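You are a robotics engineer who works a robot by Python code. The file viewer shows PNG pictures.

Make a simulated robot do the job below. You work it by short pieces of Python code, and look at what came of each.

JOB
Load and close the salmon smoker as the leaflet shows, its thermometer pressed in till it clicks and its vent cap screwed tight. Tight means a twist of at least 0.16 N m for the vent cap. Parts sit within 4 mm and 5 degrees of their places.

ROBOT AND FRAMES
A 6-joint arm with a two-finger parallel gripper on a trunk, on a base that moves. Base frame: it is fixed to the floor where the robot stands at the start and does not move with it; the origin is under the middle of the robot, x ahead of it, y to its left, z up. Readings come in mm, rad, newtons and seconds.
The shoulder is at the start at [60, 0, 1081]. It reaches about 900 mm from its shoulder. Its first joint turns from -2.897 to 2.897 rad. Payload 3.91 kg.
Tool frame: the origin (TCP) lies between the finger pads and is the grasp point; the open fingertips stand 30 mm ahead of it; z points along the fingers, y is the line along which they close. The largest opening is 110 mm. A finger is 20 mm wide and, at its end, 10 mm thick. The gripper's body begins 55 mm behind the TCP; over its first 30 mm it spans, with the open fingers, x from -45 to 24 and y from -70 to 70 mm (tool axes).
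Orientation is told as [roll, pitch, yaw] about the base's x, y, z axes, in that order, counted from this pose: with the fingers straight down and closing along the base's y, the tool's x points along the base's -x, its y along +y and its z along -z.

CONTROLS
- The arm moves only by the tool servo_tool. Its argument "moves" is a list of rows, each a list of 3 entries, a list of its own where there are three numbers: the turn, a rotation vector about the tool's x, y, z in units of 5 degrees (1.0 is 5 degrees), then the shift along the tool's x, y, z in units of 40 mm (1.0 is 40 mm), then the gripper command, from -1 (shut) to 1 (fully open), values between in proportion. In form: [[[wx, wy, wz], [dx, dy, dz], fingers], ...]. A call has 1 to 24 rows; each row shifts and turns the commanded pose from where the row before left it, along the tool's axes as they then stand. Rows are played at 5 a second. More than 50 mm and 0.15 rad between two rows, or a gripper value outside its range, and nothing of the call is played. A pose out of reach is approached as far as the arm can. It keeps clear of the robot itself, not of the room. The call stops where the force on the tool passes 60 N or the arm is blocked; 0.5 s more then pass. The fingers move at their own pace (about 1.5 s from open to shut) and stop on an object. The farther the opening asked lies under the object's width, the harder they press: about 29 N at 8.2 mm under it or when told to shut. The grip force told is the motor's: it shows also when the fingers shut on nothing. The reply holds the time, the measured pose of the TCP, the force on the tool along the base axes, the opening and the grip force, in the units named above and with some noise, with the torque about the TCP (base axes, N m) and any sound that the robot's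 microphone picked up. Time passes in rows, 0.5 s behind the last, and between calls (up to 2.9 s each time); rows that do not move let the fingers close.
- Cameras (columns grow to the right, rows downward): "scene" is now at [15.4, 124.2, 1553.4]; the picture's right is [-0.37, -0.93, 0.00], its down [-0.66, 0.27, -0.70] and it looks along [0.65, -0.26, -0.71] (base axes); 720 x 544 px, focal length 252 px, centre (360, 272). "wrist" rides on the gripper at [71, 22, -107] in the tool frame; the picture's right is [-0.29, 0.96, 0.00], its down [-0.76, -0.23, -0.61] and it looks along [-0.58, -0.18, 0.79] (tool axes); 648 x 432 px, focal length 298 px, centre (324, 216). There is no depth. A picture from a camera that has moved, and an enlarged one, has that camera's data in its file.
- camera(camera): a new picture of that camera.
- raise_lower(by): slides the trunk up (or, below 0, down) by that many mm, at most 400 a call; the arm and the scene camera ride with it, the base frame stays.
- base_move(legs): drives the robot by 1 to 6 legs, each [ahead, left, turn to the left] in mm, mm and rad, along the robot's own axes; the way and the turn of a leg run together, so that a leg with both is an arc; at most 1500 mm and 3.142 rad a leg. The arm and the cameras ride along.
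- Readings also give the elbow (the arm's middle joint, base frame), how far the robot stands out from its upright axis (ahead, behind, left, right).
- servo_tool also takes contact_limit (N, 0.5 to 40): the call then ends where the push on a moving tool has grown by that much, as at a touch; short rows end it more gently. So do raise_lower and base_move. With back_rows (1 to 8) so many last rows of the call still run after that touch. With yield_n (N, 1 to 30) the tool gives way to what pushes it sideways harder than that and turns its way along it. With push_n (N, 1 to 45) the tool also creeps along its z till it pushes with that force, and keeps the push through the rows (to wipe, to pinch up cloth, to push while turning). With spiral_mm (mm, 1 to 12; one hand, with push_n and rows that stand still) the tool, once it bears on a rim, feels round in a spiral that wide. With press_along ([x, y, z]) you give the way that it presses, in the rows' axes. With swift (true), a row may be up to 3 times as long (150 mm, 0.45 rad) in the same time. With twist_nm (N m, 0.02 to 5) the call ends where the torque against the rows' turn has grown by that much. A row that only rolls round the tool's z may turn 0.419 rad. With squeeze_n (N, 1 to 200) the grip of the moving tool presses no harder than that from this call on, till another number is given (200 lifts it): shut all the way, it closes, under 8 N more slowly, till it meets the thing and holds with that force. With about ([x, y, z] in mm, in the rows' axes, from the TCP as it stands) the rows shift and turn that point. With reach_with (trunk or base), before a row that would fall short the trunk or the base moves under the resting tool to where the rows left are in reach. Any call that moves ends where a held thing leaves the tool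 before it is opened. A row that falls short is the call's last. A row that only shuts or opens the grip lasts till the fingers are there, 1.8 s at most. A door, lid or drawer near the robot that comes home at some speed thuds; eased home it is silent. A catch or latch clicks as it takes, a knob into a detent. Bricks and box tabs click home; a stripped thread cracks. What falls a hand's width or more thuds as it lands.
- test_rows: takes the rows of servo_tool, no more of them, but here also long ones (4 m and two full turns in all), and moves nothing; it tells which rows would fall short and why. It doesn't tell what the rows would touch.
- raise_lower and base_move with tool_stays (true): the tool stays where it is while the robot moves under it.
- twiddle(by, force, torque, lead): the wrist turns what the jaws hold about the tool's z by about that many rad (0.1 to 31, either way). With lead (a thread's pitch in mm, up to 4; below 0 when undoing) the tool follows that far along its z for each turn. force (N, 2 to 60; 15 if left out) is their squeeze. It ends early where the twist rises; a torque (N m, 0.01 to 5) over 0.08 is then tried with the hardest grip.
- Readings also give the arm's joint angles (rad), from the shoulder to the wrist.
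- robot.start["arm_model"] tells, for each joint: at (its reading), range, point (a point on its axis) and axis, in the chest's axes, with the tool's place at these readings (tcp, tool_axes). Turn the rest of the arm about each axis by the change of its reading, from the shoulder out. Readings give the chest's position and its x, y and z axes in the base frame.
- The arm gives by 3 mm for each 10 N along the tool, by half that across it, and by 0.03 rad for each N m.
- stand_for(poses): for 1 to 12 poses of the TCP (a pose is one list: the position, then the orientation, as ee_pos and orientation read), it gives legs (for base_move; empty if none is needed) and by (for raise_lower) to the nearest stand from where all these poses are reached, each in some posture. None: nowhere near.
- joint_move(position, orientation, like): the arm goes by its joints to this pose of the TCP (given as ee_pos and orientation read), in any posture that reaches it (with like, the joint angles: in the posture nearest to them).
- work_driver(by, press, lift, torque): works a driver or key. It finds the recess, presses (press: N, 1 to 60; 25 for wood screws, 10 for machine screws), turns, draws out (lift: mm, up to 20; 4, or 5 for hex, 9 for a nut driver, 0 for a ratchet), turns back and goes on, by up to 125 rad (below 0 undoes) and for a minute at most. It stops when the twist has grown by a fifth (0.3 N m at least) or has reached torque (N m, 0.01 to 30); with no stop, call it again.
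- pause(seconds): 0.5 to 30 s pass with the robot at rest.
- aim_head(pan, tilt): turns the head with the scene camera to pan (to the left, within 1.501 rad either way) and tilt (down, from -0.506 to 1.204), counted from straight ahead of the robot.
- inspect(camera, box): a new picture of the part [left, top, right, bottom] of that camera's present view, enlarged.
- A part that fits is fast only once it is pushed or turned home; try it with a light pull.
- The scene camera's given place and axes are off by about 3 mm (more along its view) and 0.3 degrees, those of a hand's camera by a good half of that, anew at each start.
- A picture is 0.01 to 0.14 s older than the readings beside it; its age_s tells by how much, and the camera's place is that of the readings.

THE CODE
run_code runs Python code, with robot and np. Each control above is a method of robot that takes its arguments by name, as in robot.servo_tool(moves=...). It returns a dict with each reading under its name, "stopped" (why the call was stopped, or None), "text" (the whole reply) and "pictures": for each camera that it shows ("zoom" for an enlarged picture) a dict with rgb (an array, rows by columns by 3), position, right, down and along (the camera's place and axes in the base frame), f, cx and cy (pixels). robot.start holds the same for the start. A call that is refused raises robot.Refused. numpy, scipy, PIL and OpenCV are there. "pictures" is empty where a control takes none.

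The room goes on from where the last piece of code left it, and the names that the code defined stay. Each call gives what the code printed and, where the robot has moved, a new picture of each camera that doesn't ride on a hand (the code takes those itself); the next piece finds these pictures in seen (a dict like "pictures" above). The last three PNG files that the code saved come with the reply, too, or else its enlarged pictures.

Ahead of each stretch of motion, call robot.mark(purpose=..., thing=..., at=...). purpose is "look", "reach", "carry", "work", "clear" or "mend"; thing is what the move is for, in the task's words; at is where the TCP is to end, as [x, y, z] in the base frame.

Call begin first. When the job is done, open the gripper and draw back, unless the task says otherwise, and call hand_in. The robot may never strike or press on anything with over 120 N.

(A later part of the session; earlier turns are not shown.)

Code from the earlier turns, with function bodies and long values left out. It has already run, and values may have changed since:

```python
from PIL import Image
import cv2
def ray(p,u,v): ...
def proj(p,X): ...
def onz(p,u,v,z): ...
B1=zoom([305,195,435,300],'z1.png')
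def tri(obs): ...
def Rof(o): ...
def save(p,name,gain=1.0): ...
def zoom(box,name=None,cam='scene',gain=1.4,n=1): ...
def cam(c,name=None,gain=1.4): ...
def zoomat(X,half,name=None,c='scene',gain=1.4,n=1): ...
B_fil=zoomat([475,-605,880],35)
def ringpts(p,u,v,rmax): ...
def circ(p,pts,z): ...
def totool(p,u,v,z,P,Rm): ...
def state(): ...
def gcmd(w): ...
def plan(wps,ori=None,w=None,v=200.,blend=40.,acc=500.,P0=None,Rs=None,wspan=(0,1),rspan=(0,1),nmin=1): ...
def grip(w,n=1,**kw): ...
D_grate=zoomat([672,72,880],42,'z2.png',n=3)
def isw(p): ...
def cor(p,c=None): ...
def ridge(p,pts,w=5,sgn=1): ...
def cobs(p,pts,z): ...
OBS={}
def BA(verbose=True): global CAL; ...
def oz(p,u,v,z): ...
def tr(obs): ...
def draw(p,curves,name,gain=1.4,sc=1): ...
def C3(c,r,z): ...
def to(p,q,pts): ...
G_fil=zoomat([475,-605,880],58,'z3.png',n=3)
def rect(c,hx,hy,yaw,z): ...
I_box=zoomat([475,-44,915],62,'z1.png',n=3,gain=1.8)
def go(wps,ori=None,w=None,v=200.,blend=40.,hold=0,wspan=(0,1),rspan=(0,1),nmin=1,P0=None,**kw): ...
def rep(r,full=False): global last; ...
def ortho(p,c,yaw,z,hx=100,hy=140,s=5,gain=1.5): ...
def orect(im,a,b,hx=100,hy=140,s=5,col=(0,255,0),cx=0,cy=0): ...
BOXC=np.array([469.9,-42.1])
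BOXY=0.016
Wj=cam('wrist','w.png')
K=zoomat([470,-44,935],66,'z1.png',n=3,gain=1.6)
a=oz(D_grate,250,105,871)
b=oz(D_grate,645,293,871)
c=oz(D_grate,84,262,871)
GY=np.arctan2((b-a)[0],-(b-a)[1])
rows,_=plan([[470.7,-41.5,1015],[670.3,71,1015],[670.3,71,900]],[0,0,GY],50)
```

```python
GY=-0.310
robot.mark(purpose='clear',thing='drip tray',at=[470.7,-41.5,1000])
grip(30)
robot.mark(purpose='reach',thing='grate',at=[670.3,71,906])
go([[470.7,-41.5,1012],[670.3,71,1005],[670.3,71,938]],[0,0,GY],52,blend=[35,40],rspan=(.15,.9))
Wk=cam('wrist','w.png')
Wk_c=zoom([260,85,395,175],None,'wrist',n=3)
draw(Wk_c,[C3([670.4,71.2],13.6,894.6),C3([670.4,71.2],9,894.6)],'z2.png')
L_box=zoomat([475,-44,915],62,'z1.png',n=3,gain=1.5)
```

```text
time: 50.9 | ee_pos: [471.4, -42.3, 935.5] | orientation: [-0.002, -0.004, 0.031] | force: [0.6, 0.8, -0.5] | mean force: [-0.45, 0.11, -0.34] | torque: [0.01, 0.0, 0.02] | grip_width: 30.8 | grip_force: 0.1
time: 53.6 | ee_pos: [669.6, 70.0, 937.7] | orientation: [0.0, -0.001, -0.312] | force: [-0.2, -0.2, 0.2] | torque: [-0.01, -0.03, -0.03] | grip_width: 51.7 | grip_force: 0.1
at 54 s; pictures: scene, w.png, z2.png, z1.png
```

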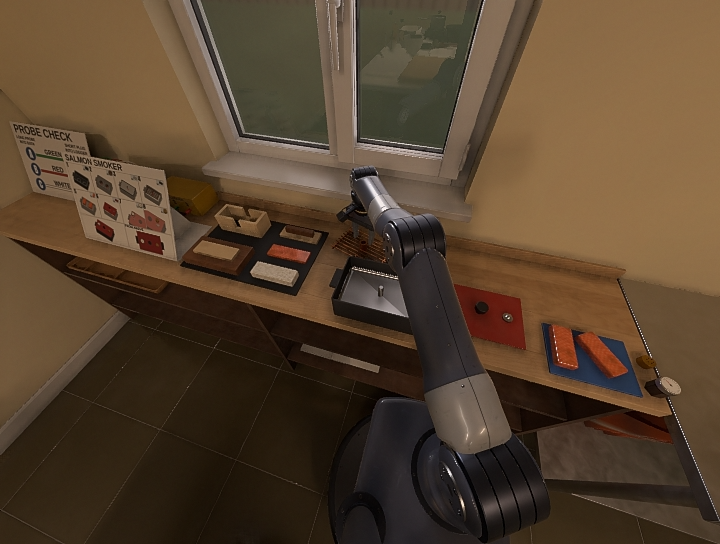

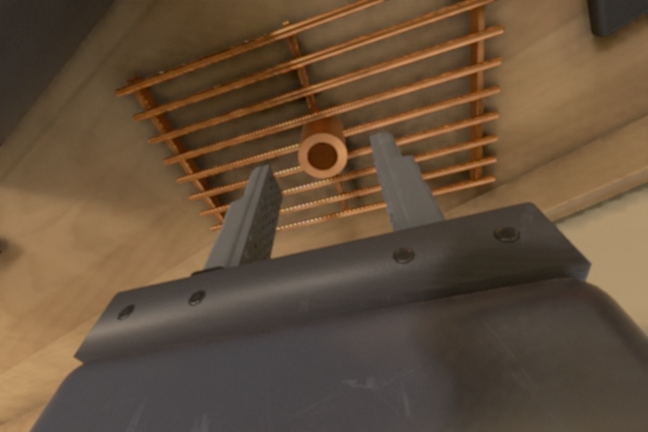

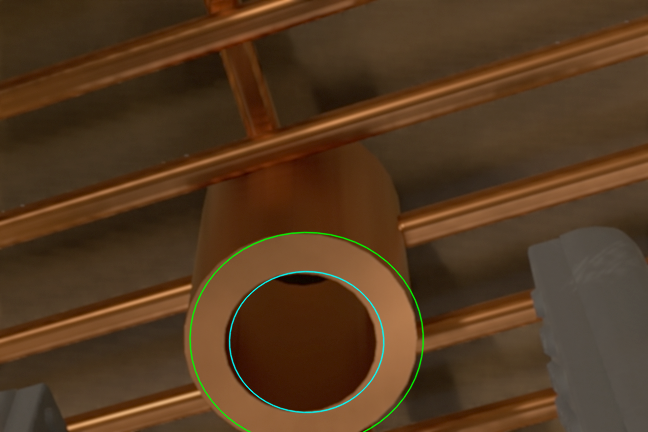

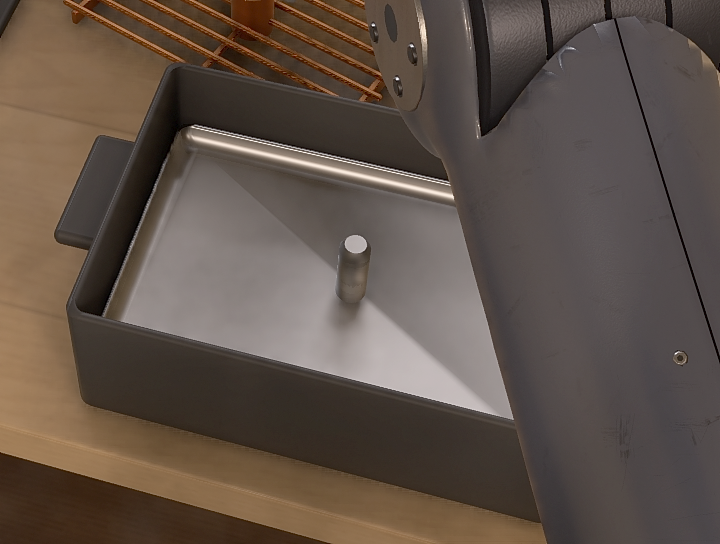

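```python
for z in(936,938,940):print(oz(L_box,355.5,244,z))
OBS['gtop'].append((Wk_c,300,342))
go([[670.3,70.5,907]],None,v=100)
grip(0)
robot.mark(purpose='carry',thing='grate',at=[470,-41.5,946])
go([[670,70.3,1025],[470,-41.5,1025],[470,-41.5,998]],[0,0,BOXY],blend=[30,25],rspan=(.12,.85))
Wl=cam('wrist','w.png')
M_box=zoomat([470,-44,935],66,'z1.png',n=3,gain=1.5)
Wl_c=zoom([245,110,410,240],'z2.png','wrist',n=3)
```

```text
[471.8 -40.9 936. ]
[470.4 -41.1 938. ]
[469.  -41.3 940. ]
time: 54.8 | ee_pos: [670.6, 70.6, 906.2] | orientation: [-0.001, -0.001, -0.31] | force: [-0.2, 0.3, -0.4] | torque: [0.02, -0.01, 0.02] | grip_width: 51.7 | grip_force: 0.0
time: 55.7 | ee_pos: [670.4, 71.6, 905.9] | orientation: [-0.005, -0.002, -0.312] | force: [-0.9, -1.9, 1.4] | mean force: [-0.01, -0.44, 0.56] | torque: [-0.15, 0.06, -0.02] | grip_width: 26.6 | grip_force: 29.2
time: 58.3 | ee_pos: [471.9, -42.8, 999.5] | orientation: [0.0, -0.001, 0.018] | force: [-0.5, 0.0, -2.5] | torque: [0.04, 0.0, -0.01] | grip_width: 26.4 | grip_force: 28.9
at 58 s; pictures: scene, w.png, z1.png, z2.png
```

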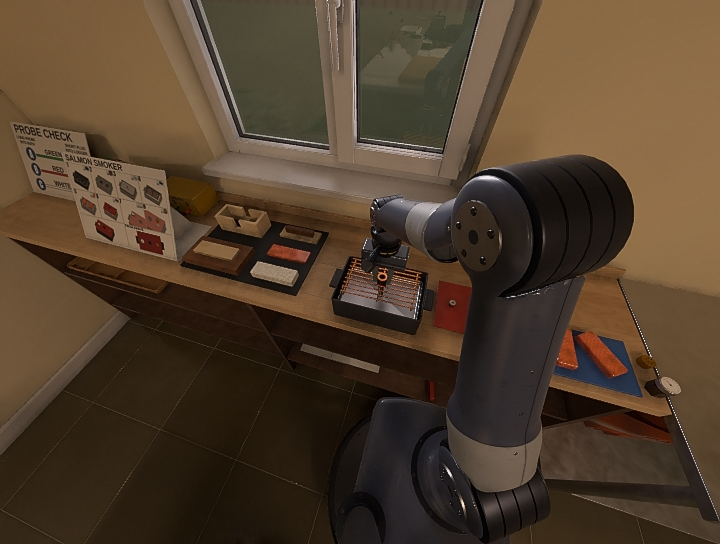

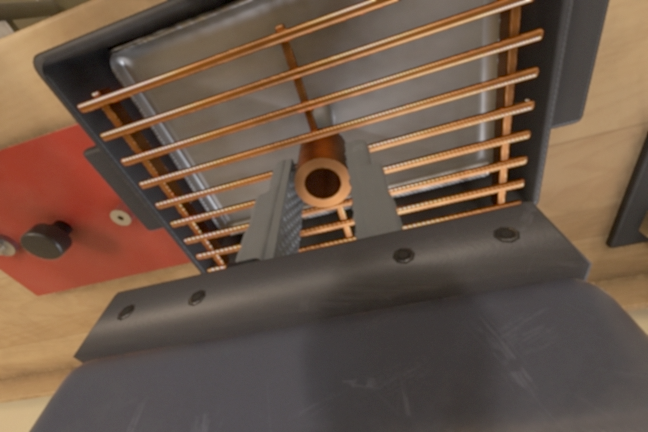

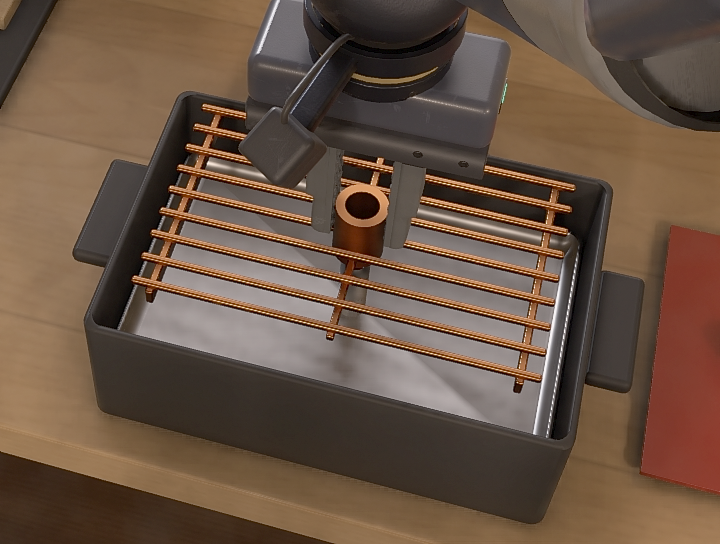

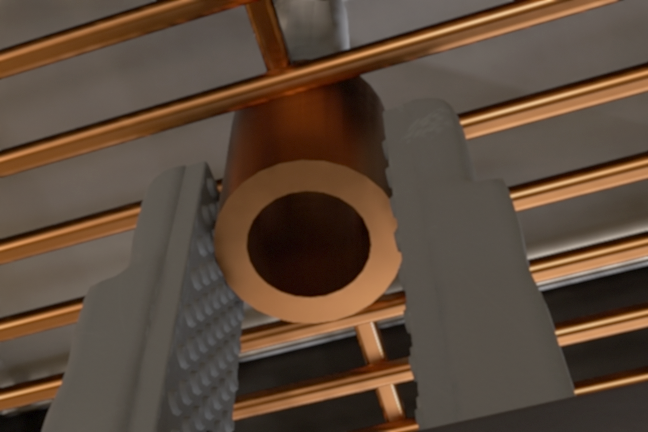

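```python
print(tr([(M_box,362,204.5),(Wl_c,309,244)]),oz(M_box,362,204.5,989))
a=oz(M_box,202,106,965.5);b=oz(M_box,575,188,965.5);c=oz(M_box,132,279,965.5);d=oz(M_box,541,379,965.5)
print(a,b,c,d,(a+b+c+d)/4,np.arctan2((b-a)[0],-(b-a)[1]),np.arctan2((d-c)[0],-(d-c)[1]))
print('pin when held',tr([(K,356,261),(Wj,322.5,200)]))
```

```text
(array([468.5, -41.2, 990.5]), array([0.5, 0.5])) [470.2 -41.2 989. ]
[528.4  63.1 965.5] [ 531.3 -143.9  965.5] [408.2  61.2 965.5] [ 411.2 -145.6  965.5] [469.8 -41.3 965.5] 0.014016394850774345 0.014409728392705476
pin when held (array([472.3, -41. , 934.8]), array([0.7, 0.7]))
at 58 s; pictures: none, as the robot has not moved
```

```python
go([[472.4,-42.7,996],[472.4,-42.7,941]],None,v=25,blend=1,contact_limit=6)
Wl=cam('wrist','w.png')
M_box=zoomat([470,-44,935],66,'z1.png',n=3,gain=1.5)
```

```text
time: 61.5 | ee_pos: [470.7, -42.2, 944.4] | orientation: [0.002, -0.001, 0.018] | force: [-0.1, -0.1, 0.3] | torque: [-0.2, 0.09, -0.05] | grip_width: 26.4 | grip_force: 29.1 | stopped in row 12: the force on the tool changed by as much as was asked; the commanded pose now lies on the row's line, as far along as the tool got
at 61 s; pictures: scene, w.png, z1.png
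```

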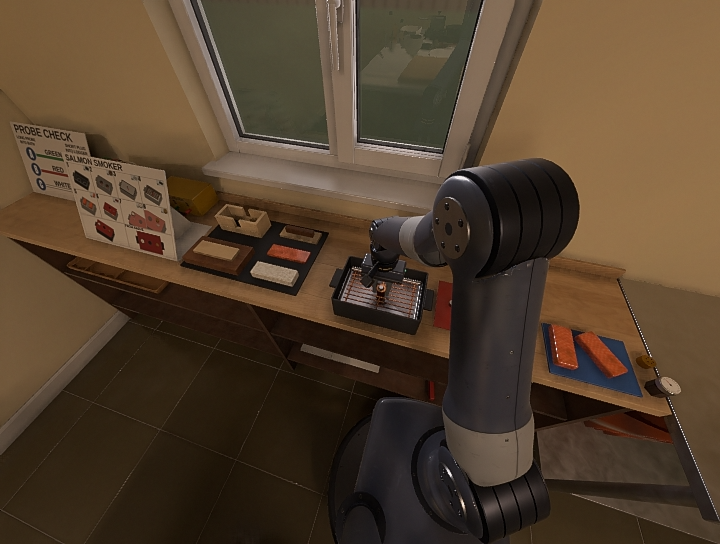

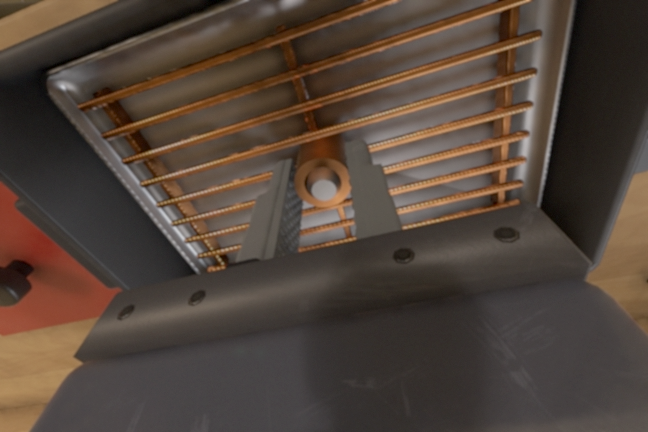

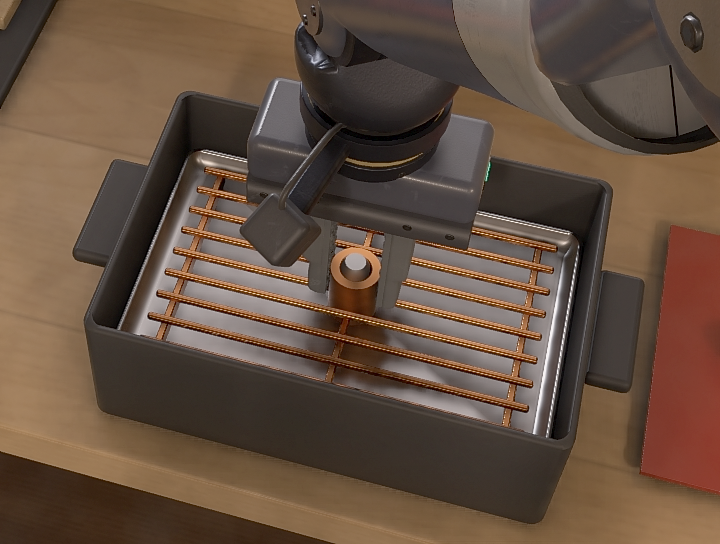

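```python
LF=zoom([60,150,200,266],'z1.png',n=2)
leaf1=o_=np.array(Image.open('leaf.png'))
Image.fromarray(cv2.resize(leaf1[600:960,50:800],None,fx=2.2,fy=2.2,interpolation=cv2.INTER_CUBIC)).save('z2.png')
LF5=zoom([72,188,128,228],'z3.png',n=8,gain=1.8)
```

```text
at 61 s; pictures: z1.png, z2.png, z3.png
```

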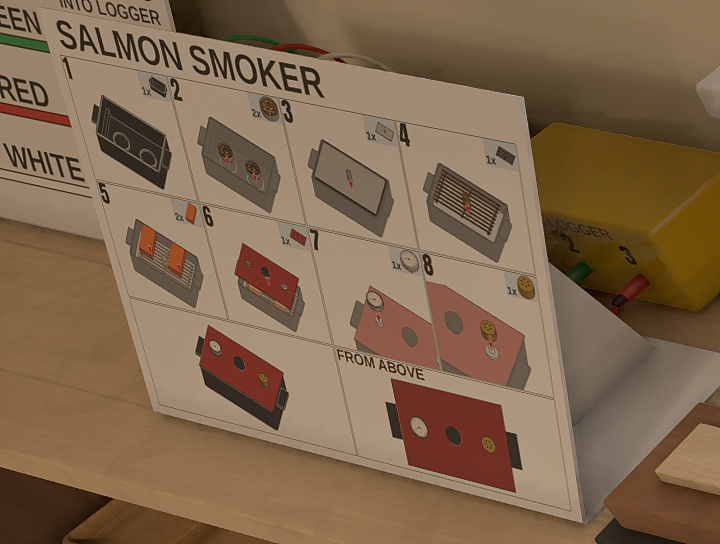

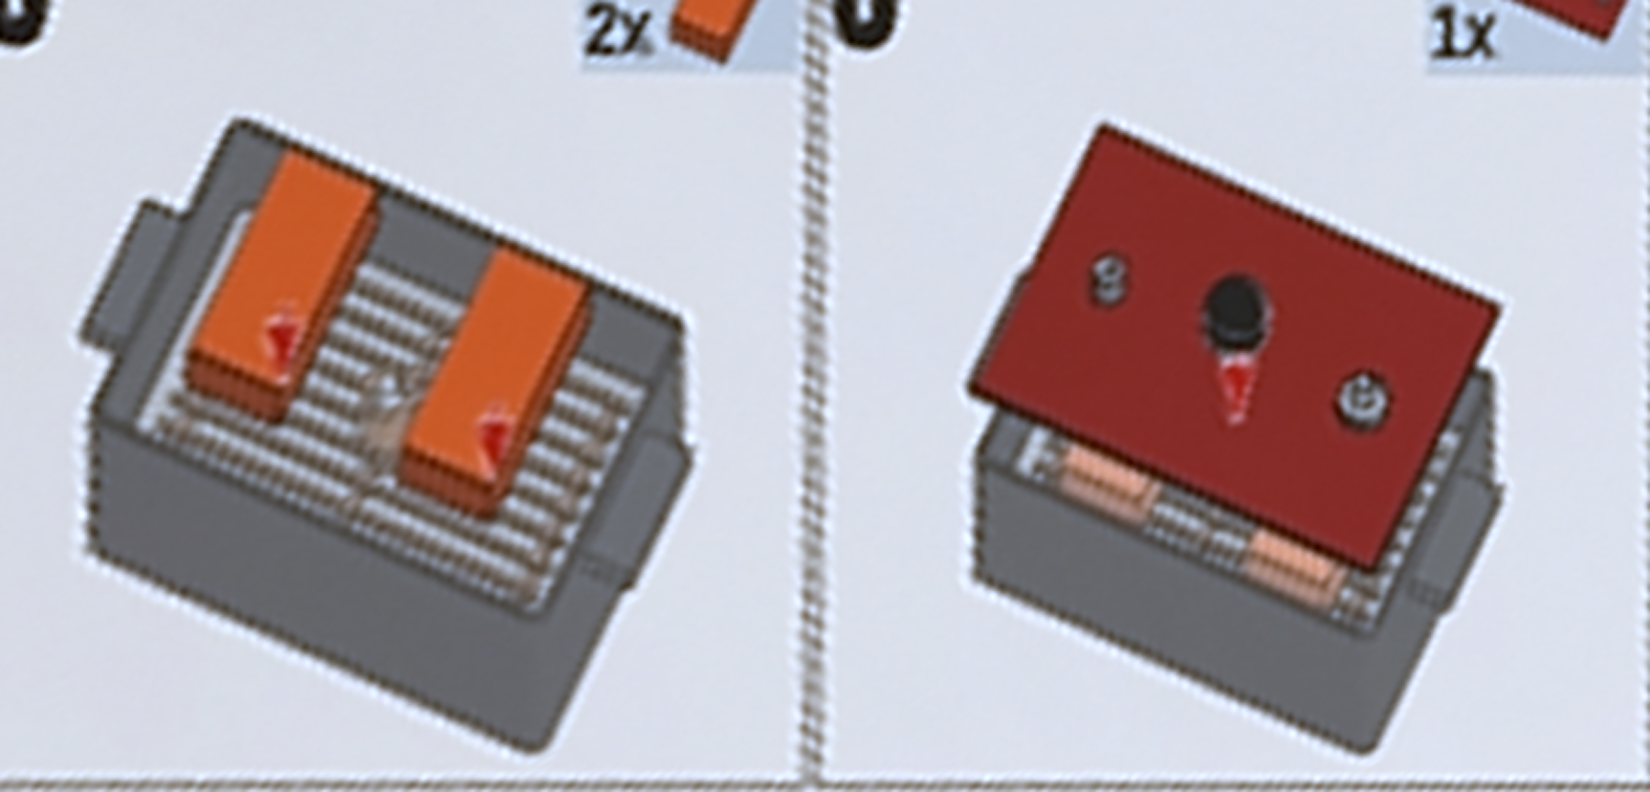

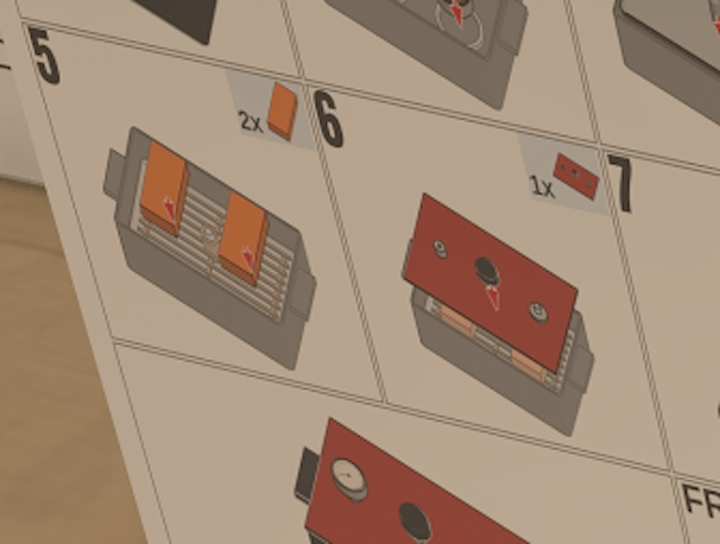

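```python
src=np.float32([[60,55],[529,142],[570,514],[158,403]])
Mh=cv2.getPerspectiveTransform(src,np.float32([[0,0],[3200,0],[3200,2160],[0,2160]]))
Hm=np.array([[1,0,0],[0,1,-700],[0,0,1]])@Mh@np.array([[LF['f'],0,LF['cx']],[0,LF['f'],LF['cy']],[0,0,1]])@np.linalg.inv(np.array([[LF5['f'],0,LF5['cx']],[0,LF5['f'],LF5['cy']],[0,0,1]]))
im=cv2.warpPerspective(LF5['rgb'],Hm,(1650,760),flags=cv2.INTER_CUBIC)
Image.fromarray(np.clip(im*np.array([1.6,2,2.6]),0,255).astype(np.uint8)).save('z1.png')
print('board',tr([(G_fil,107,102),(B1,249,264)]),tr([(G_fil,155,412),(B1,398,340)]),tr([(G_fil,610,220),(B1,396,146)]))
print('fil top',tr([(G_fil,208,346),(B1,382,297)]))
Image.fromarray(orect(ortho(G_fil,[470,-600],0,886),50,50)).save('z2.png')
Image.fromarray(orect(ortho(B_fil,[470,-600],0,886),50,50)).save('z3.png')
```

```text
board (array([ 531.6, -513.5,  870.9]), array([0.1, 0.1])) (array([ 381.8, -510.5,  876.7]), array([0.7, 0.7])) (array([ 544.2, -734. ,  857.4]), array([0., 0.]))
fil top (array([ 406.2, -522.1,  898.1]), array([0.6, 0.6]))
at 61 s; pictures: z1.png, z2.png, z3.png
```

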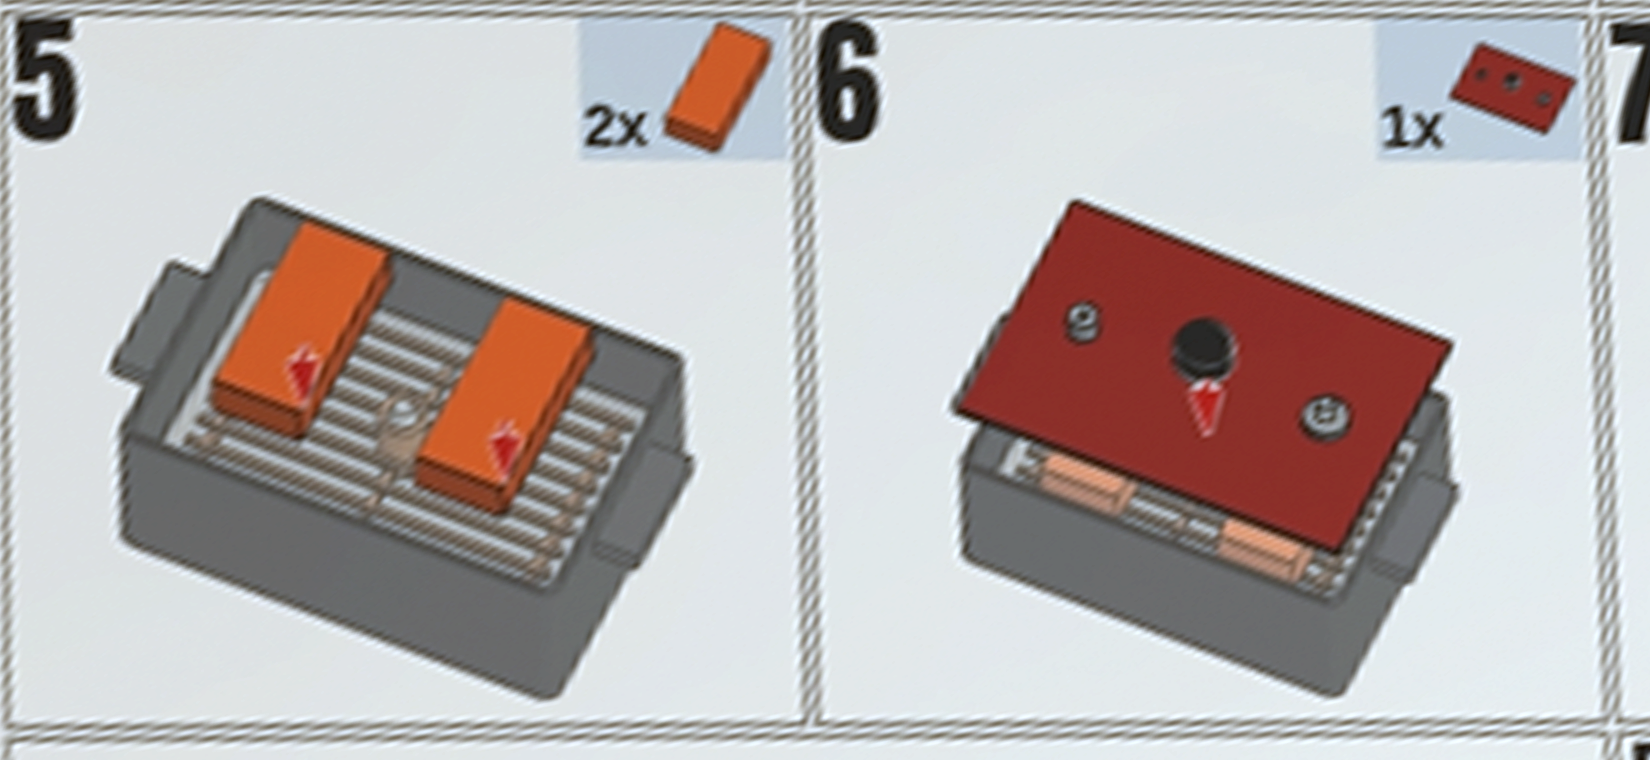

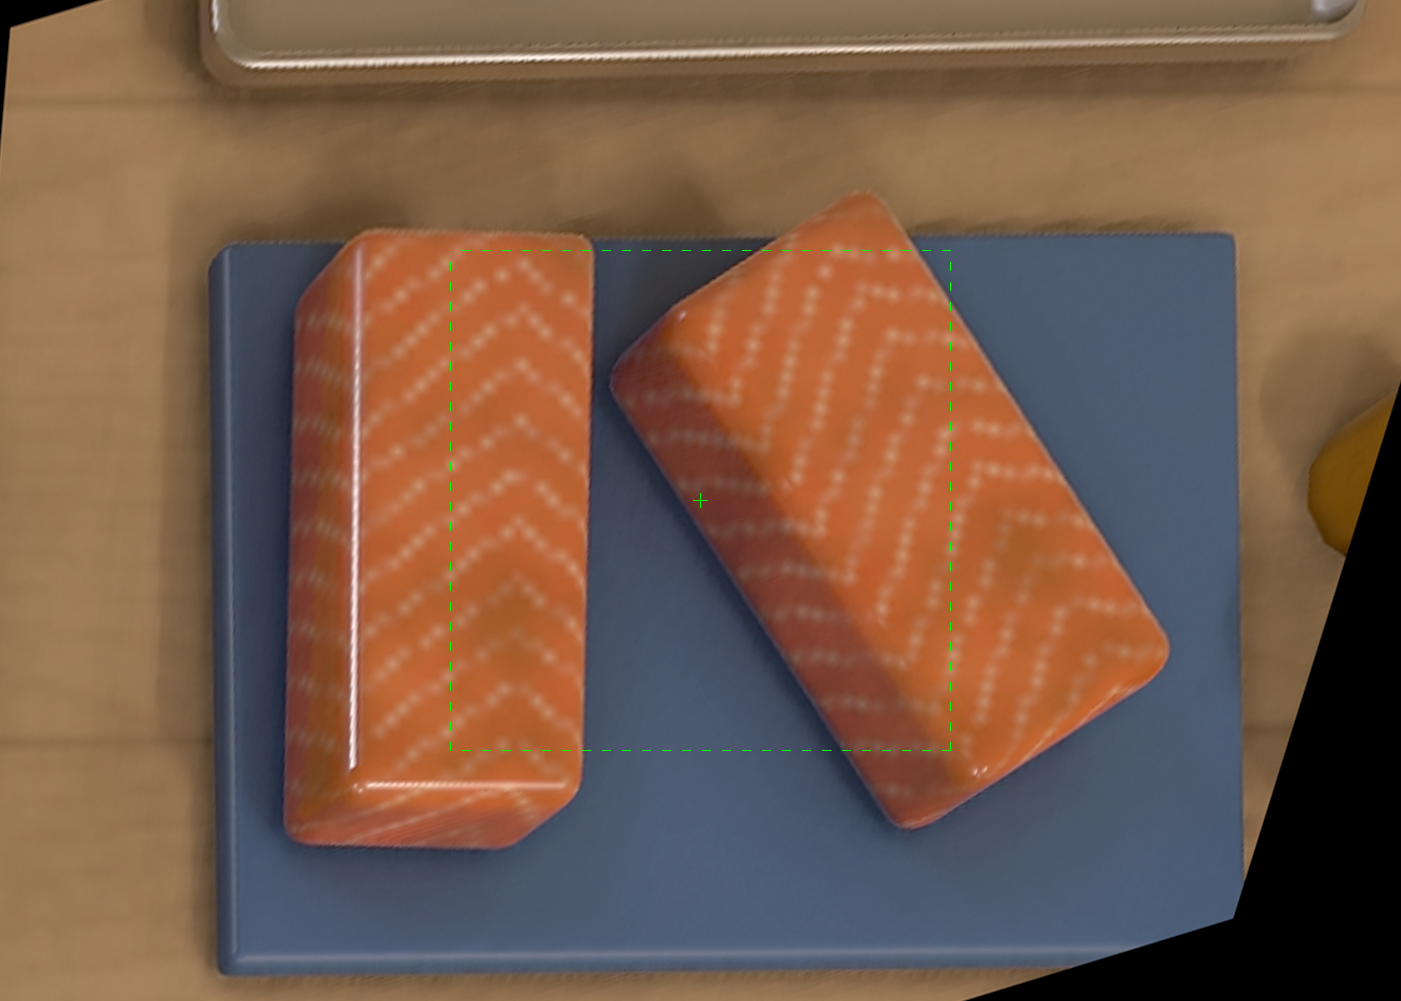

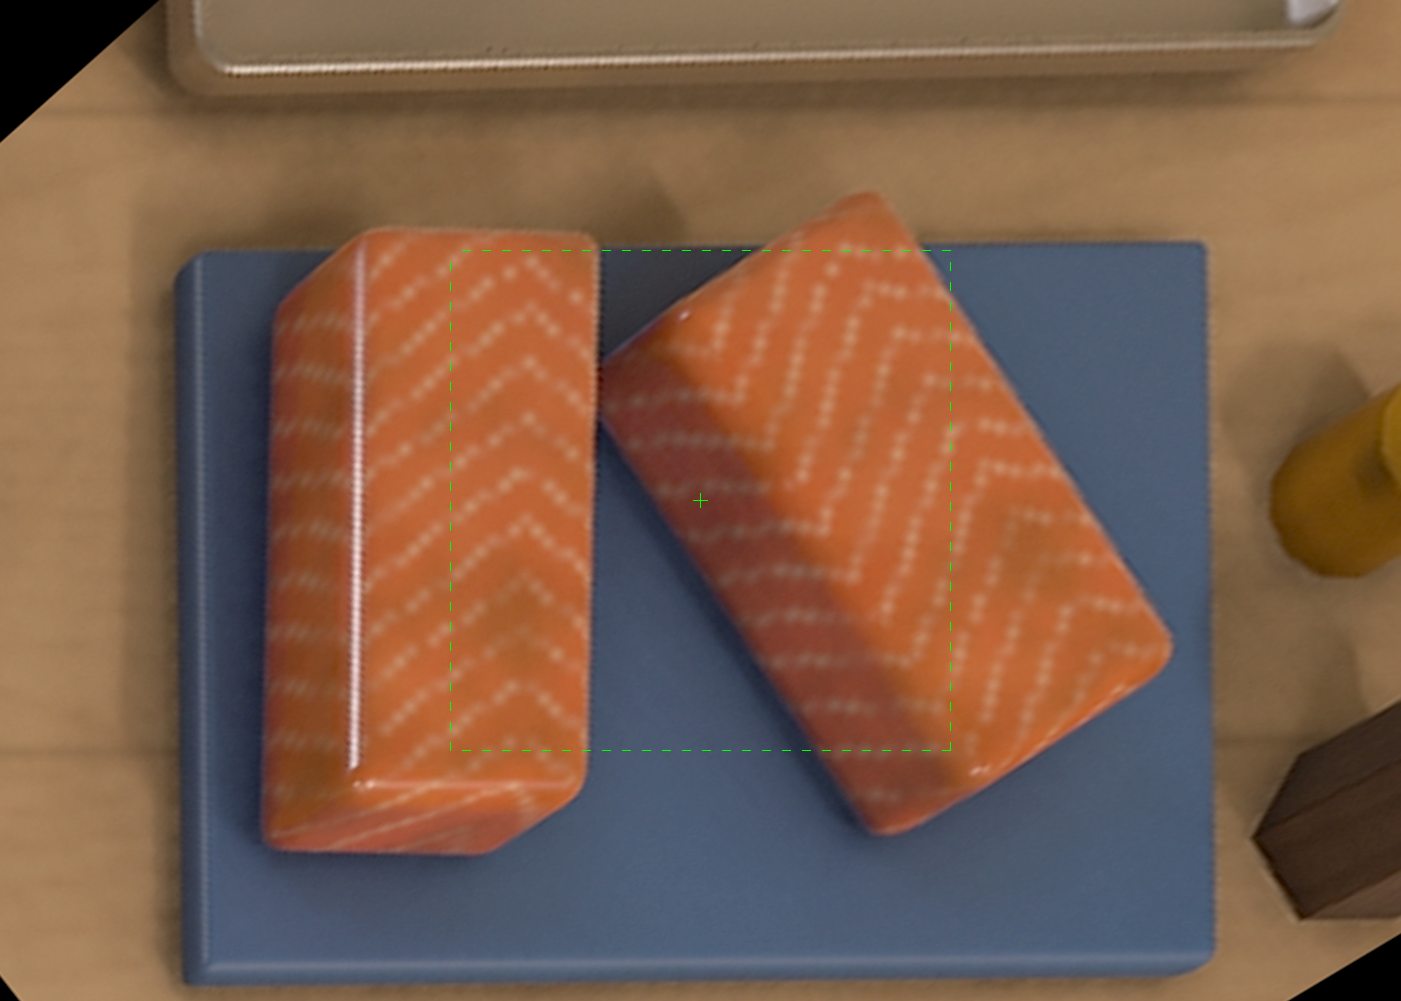

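```python
robot.mark(purpose='clear',thing='grate',at=[470.7,-42,1000])
grip(40)
robot.mark(purpose='reach',thing='salmon fillet',at=[466,-552.3,901])
go([[470.7,-42,1015],[466,-552.3,1005],[466,-552.3,935]],[0,0,-0.022],68,blend=[35,50])
Wm=cam('wrist','w.png')
N_box=zoomat([470,-44,935],66,'z1.png',n=3,gain=1.5)
Image.fromarray(orect(ortho(Wm,[466.1,-552.3],-0.022,888),56,25)).save('z2.png')
```

```text
time: 62.0 | ee_pos: [470.8, -40.6, 945.4] | orientation: [0.0, -0.001, 0.018] | force: [0.3, -0.3, 0.4] | mean force: [-0.37, 0.29, 0.11] | torque: [0.0, 0.01, 0.02] | grip_width: 39.3 | grip_force: 0.1
time: 66.1 | ee_pos: [466.1, -554.1, 934.3] | orientation: [0.006, -0.003, -0.018] | force: [0.5, -0.3, 0.0] | torque: [0.01, -0.02, 0.01] | grip_width: 67.4 | grip_force: 0.0
at 66 s; pictures: scene, w.png, z1.png, z2.png
```

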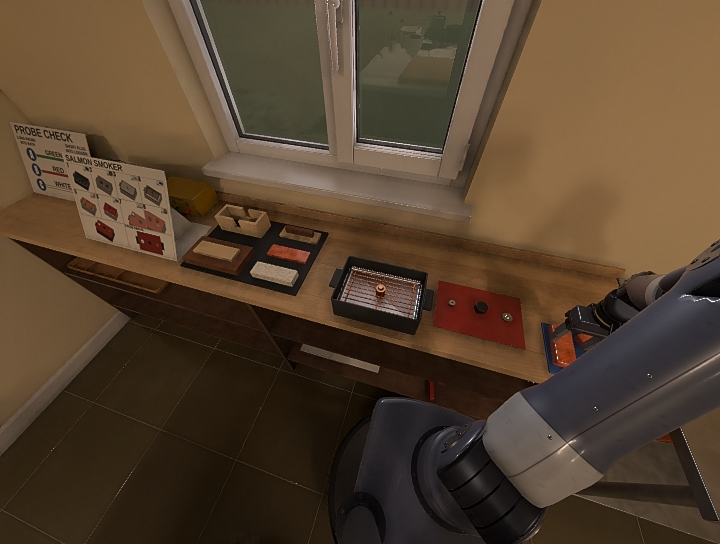

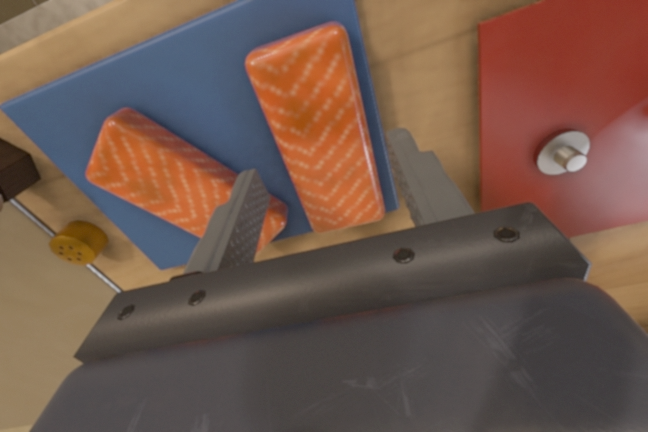

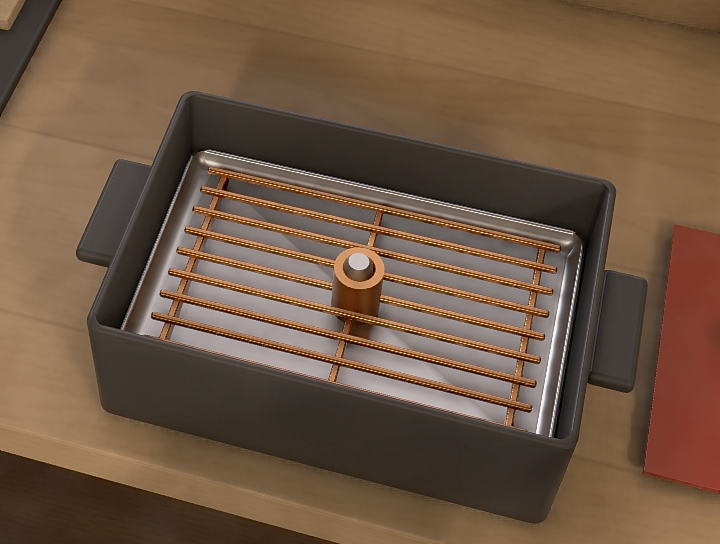

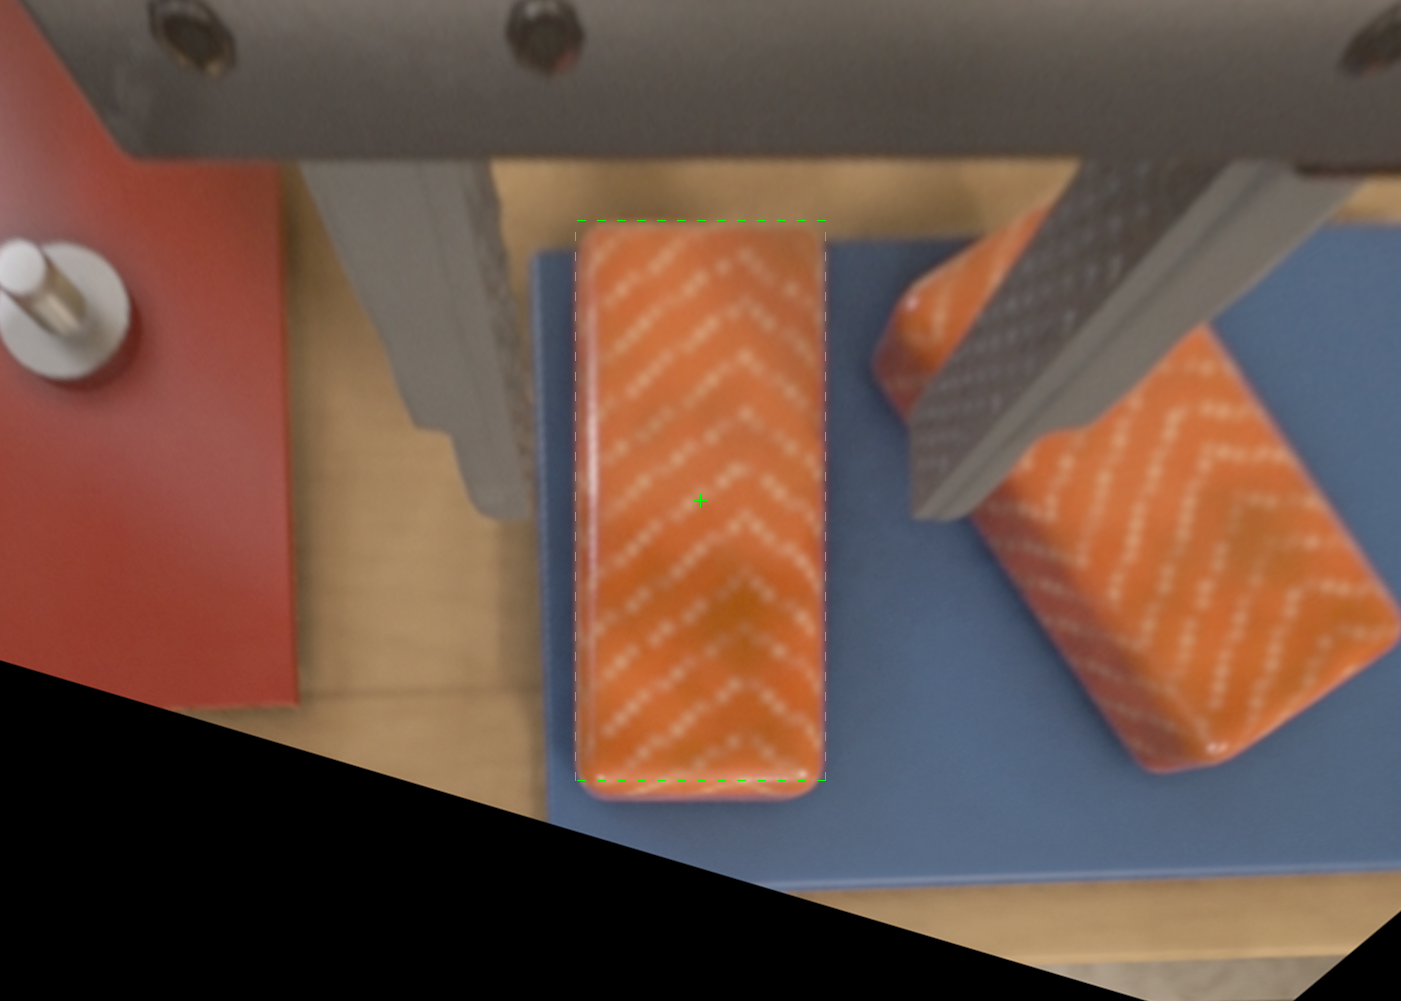

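```python
Wm_vent=zoom([510,115,618,187],None,'wrist',n=3);Wm_cap=zoom([25,205,133,277],None,'wrist',n=3)
N_lid=zoomat([518,-337,875],55,None,n=3);N_sock=zoomat([514,-256,880],15,None,n=4);N_vent=zoomat([515,-415,880],15,None,n=4);N_knob=zoomat([516,-336,890],20,None,n=4)
go([[465.4,-552.4,925],[465.4,-552.4,901]],[0,0,-0.022],v=100,blend=5)
grip(0,squeeze_n=12)
robot.mark(purpose='carry',thing='salmon fillet',at=[469.3,16.2,945])
go([[465.4,-552.4,1015],[469.3,16.2,1015],[469.3,16.2,957]],[0,0,BOXY],blend=[55,28])
Wn=cam('wrist','w.png')
O_box=zoomat([470,-44,935],66,'z1.png',n=3,gain=1.5)
P,Rm=state()
FL=BOXC+58*np.array([-np.sin(BOXY),np.cos(BOXY)]);FR=2*BOXC-FL
Image.fromarray(np.hstack([orect(ortho(p,FL,BOXY,P[2]-13,80,60),57,25,80,60) for p in(Wn,O_box)])).save('z2.png')
```

```text
time: 67.8 | ee_pos: [463.8, -552.5, 901.4] | orientation: [0.002, -0.004, -0.024] | force: [-0.1, -0.1, 0.4] | torque: [0.02, -0.03, -0.01] | grip_width: 67.4 | grip_force: 0.1
time: 69.4 | ee_pos: [463.9, -552.2, 901.1] | orientation: [0.004, 0.002, -0.026] | force: [0.9, 0.7, 0.2] | mean force: [-0.07, 0.02, 0.05] | torque: [0.0, 0.01, -0.01] | grip_width: 48.8 | grip_force: 10.5
time: 74.2 | ee_pos: [470.8, 16.6, 956.4] | orientation: [0.002, 0.0, 0.012] | force: [-0.2, -0.4, -1.5] | torque: [0.0, 0.02, -0.01] | grip_width: 48.3 | grip_force: 10.7
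at 74 s; pictures: scene, w.png, z1.png, z2.png
```

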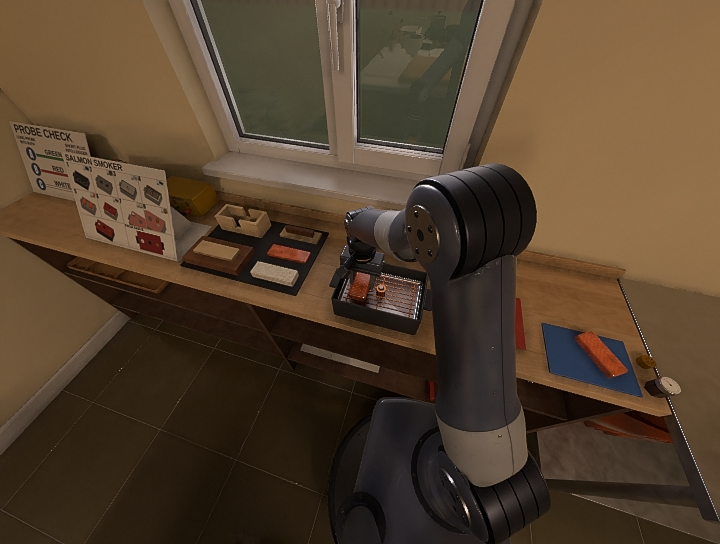

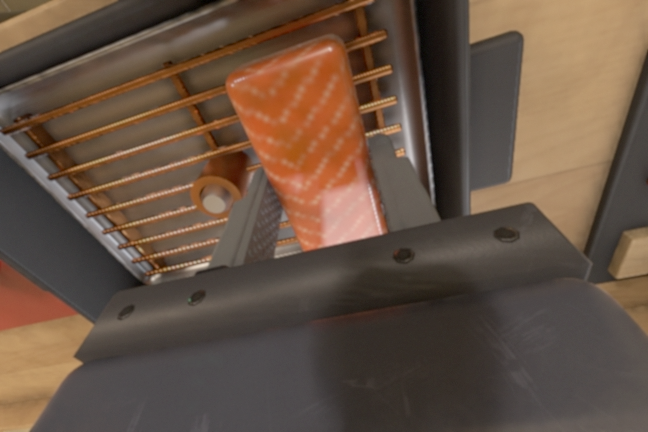

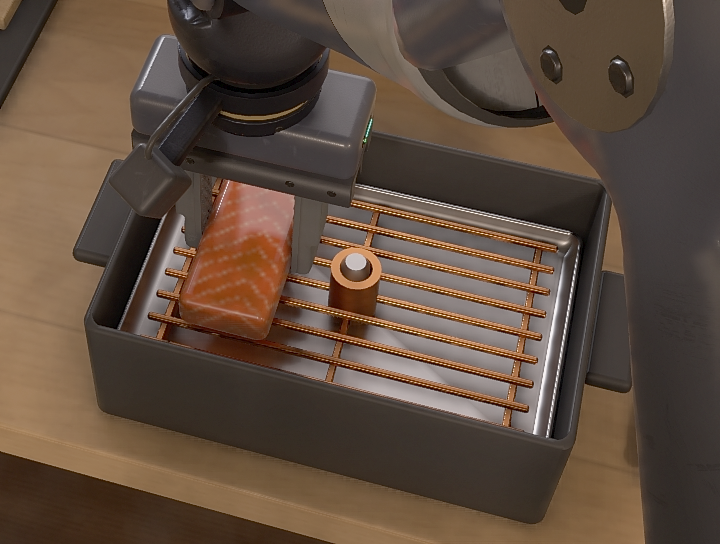

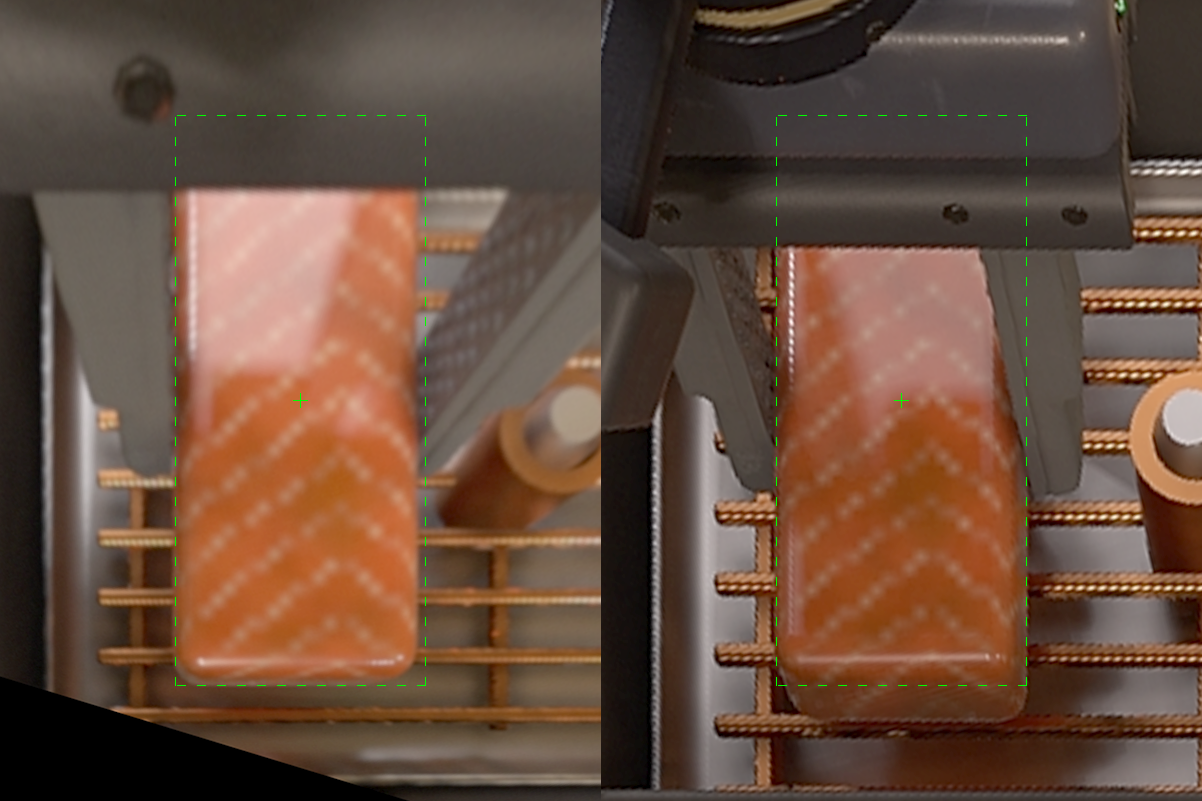

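```python
go([[468.9,15.9,953],[468.9,15.9,940]],[0.001,0,BOXY],v=20,blend=1,contact_limit=4,rspan=(0,.3))
Wn=cam('wrist')
O_box=zoomat([470,-44,935],66,None,n=3,gain=1.5)
P,Rm=state()
Image.fromarray(np.hstack([orect(ortho(p,FL,BOXY,P[2]-13,80,60),57,25,80,60) for p in(Wn,O_box)])).save('z2.png')
O_fil=zoomat([471,-642,880],45,None,n=3)
Image.fromarray(orect(ortho(O_fil,[470.5,-642.4],0.576,888,80,60),57,25,80,60)).save('z3.png')
```

```text
time: 75.8 | ee_pos: [470.1, 16.7, 943.7] | orientation: [0.002, 0.001, 0.019] | force: [0.1, 0.3, -0.2] | torque: [0.02, 0.04, 0.01] | grip_width: 48.3 | grip_force: 10.7 | stopped in row 5: the force on the tool changed by as much as was asked; the commanded pose now lies on the row's line, as far along as the tool got
at 76 s; pictures: scene, z2.png, z3.png
```

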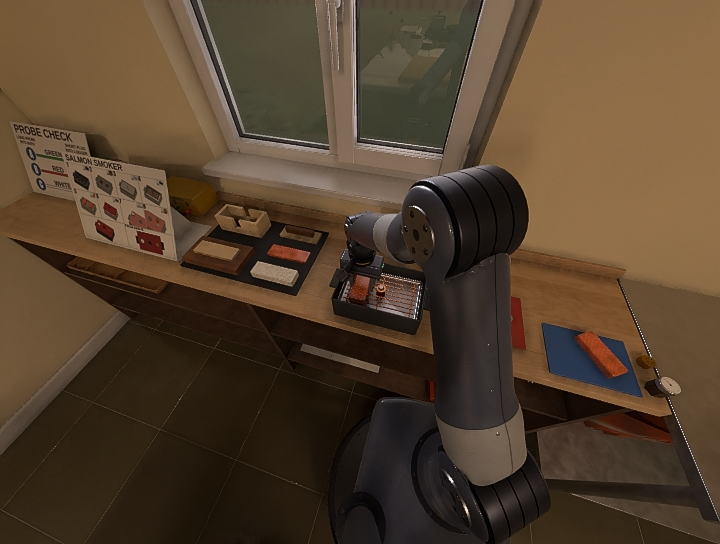

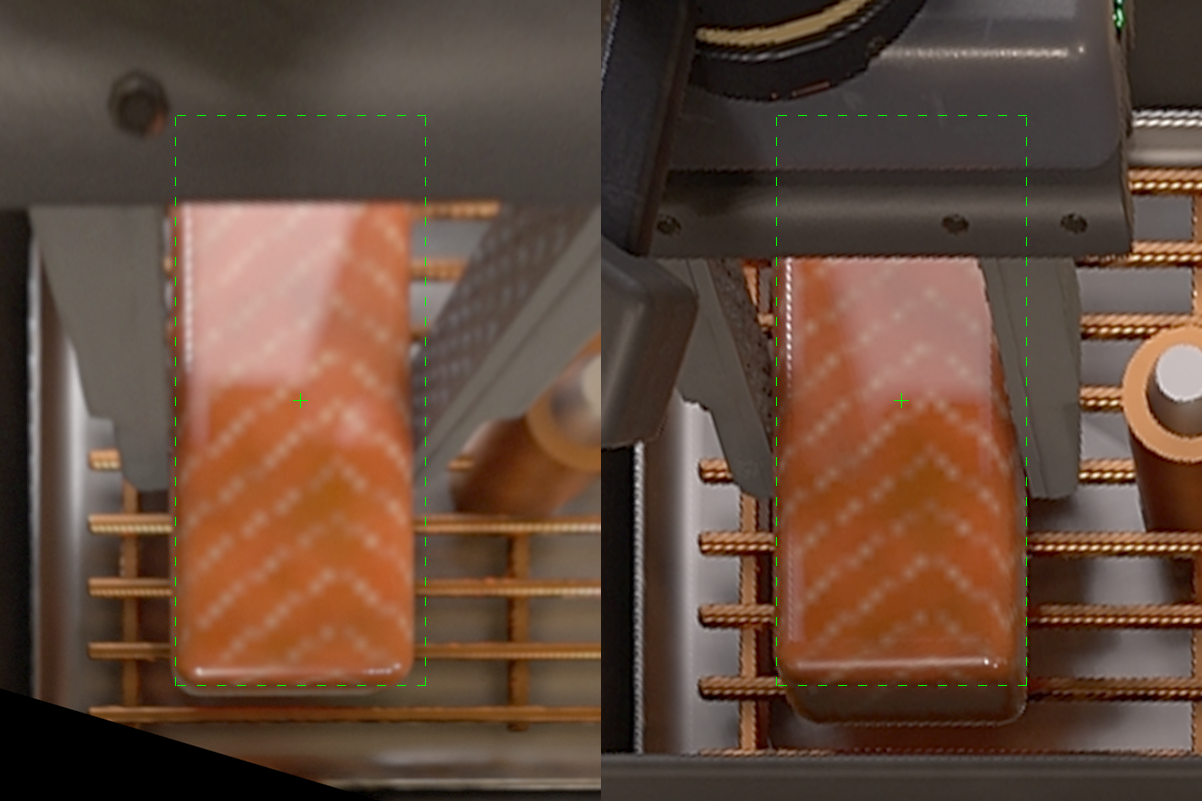

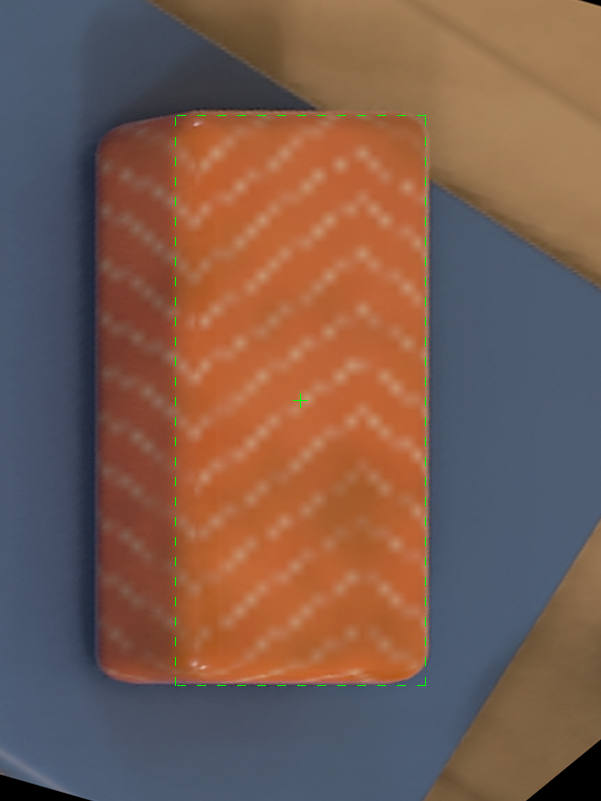

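```python
robot.mark(purpose='clear',thing='salmon fillet',at=[470,16.5,1000])
grip(58)
robot.mark(purpose='reach',thing='second salmon fillet',at=[471.8,-643.2,901])
go([[470,16.5,1015],[471.8,-643.2,1005],[471.8,-643.2,935]],[0,0,0.576],70,blend=[35,50],wspan=(.15,1),rspan=(.1,.9))
Wo=cam('wrist','w.png')
P_box=zoomat([470,-44,935],66,None,n=3,gain=1.5)
Image.fromarray(orect(ortho(P_box,BOXC,BOXY,931),57,25,cy=58)).save('z1.png')
Image.fromarray(orect(ortho(Wo,[471.8,-643.2],0.576,888,80,60),57,25,80,60)).save('z2.png')
```

```text
time: 76.4 | ee_pos: [470.1, 16.5, 944.0] | orientation: [0.002, 0.001, 0.019] | force: [0.0, 0.2, -0.1] | mean force: [-0.05, -0.13, -0.34] | torque: [0.0, 0.0, 0.0] | grip_width: 57.6 | grip_force: 0.0
time: 81.8 | ee_pos: [469.2, -640.4, 937.4] | orientation: [-0.001, -0.001, 0.575] | force: [0.1, -0.4, 0.3] | torque: [-0.01, 0.01, -0.02] | grip_width: 69.3 | grip_force: 0.1
at 82 s; pictures: scene, w.png, z1.png, z2.png
```

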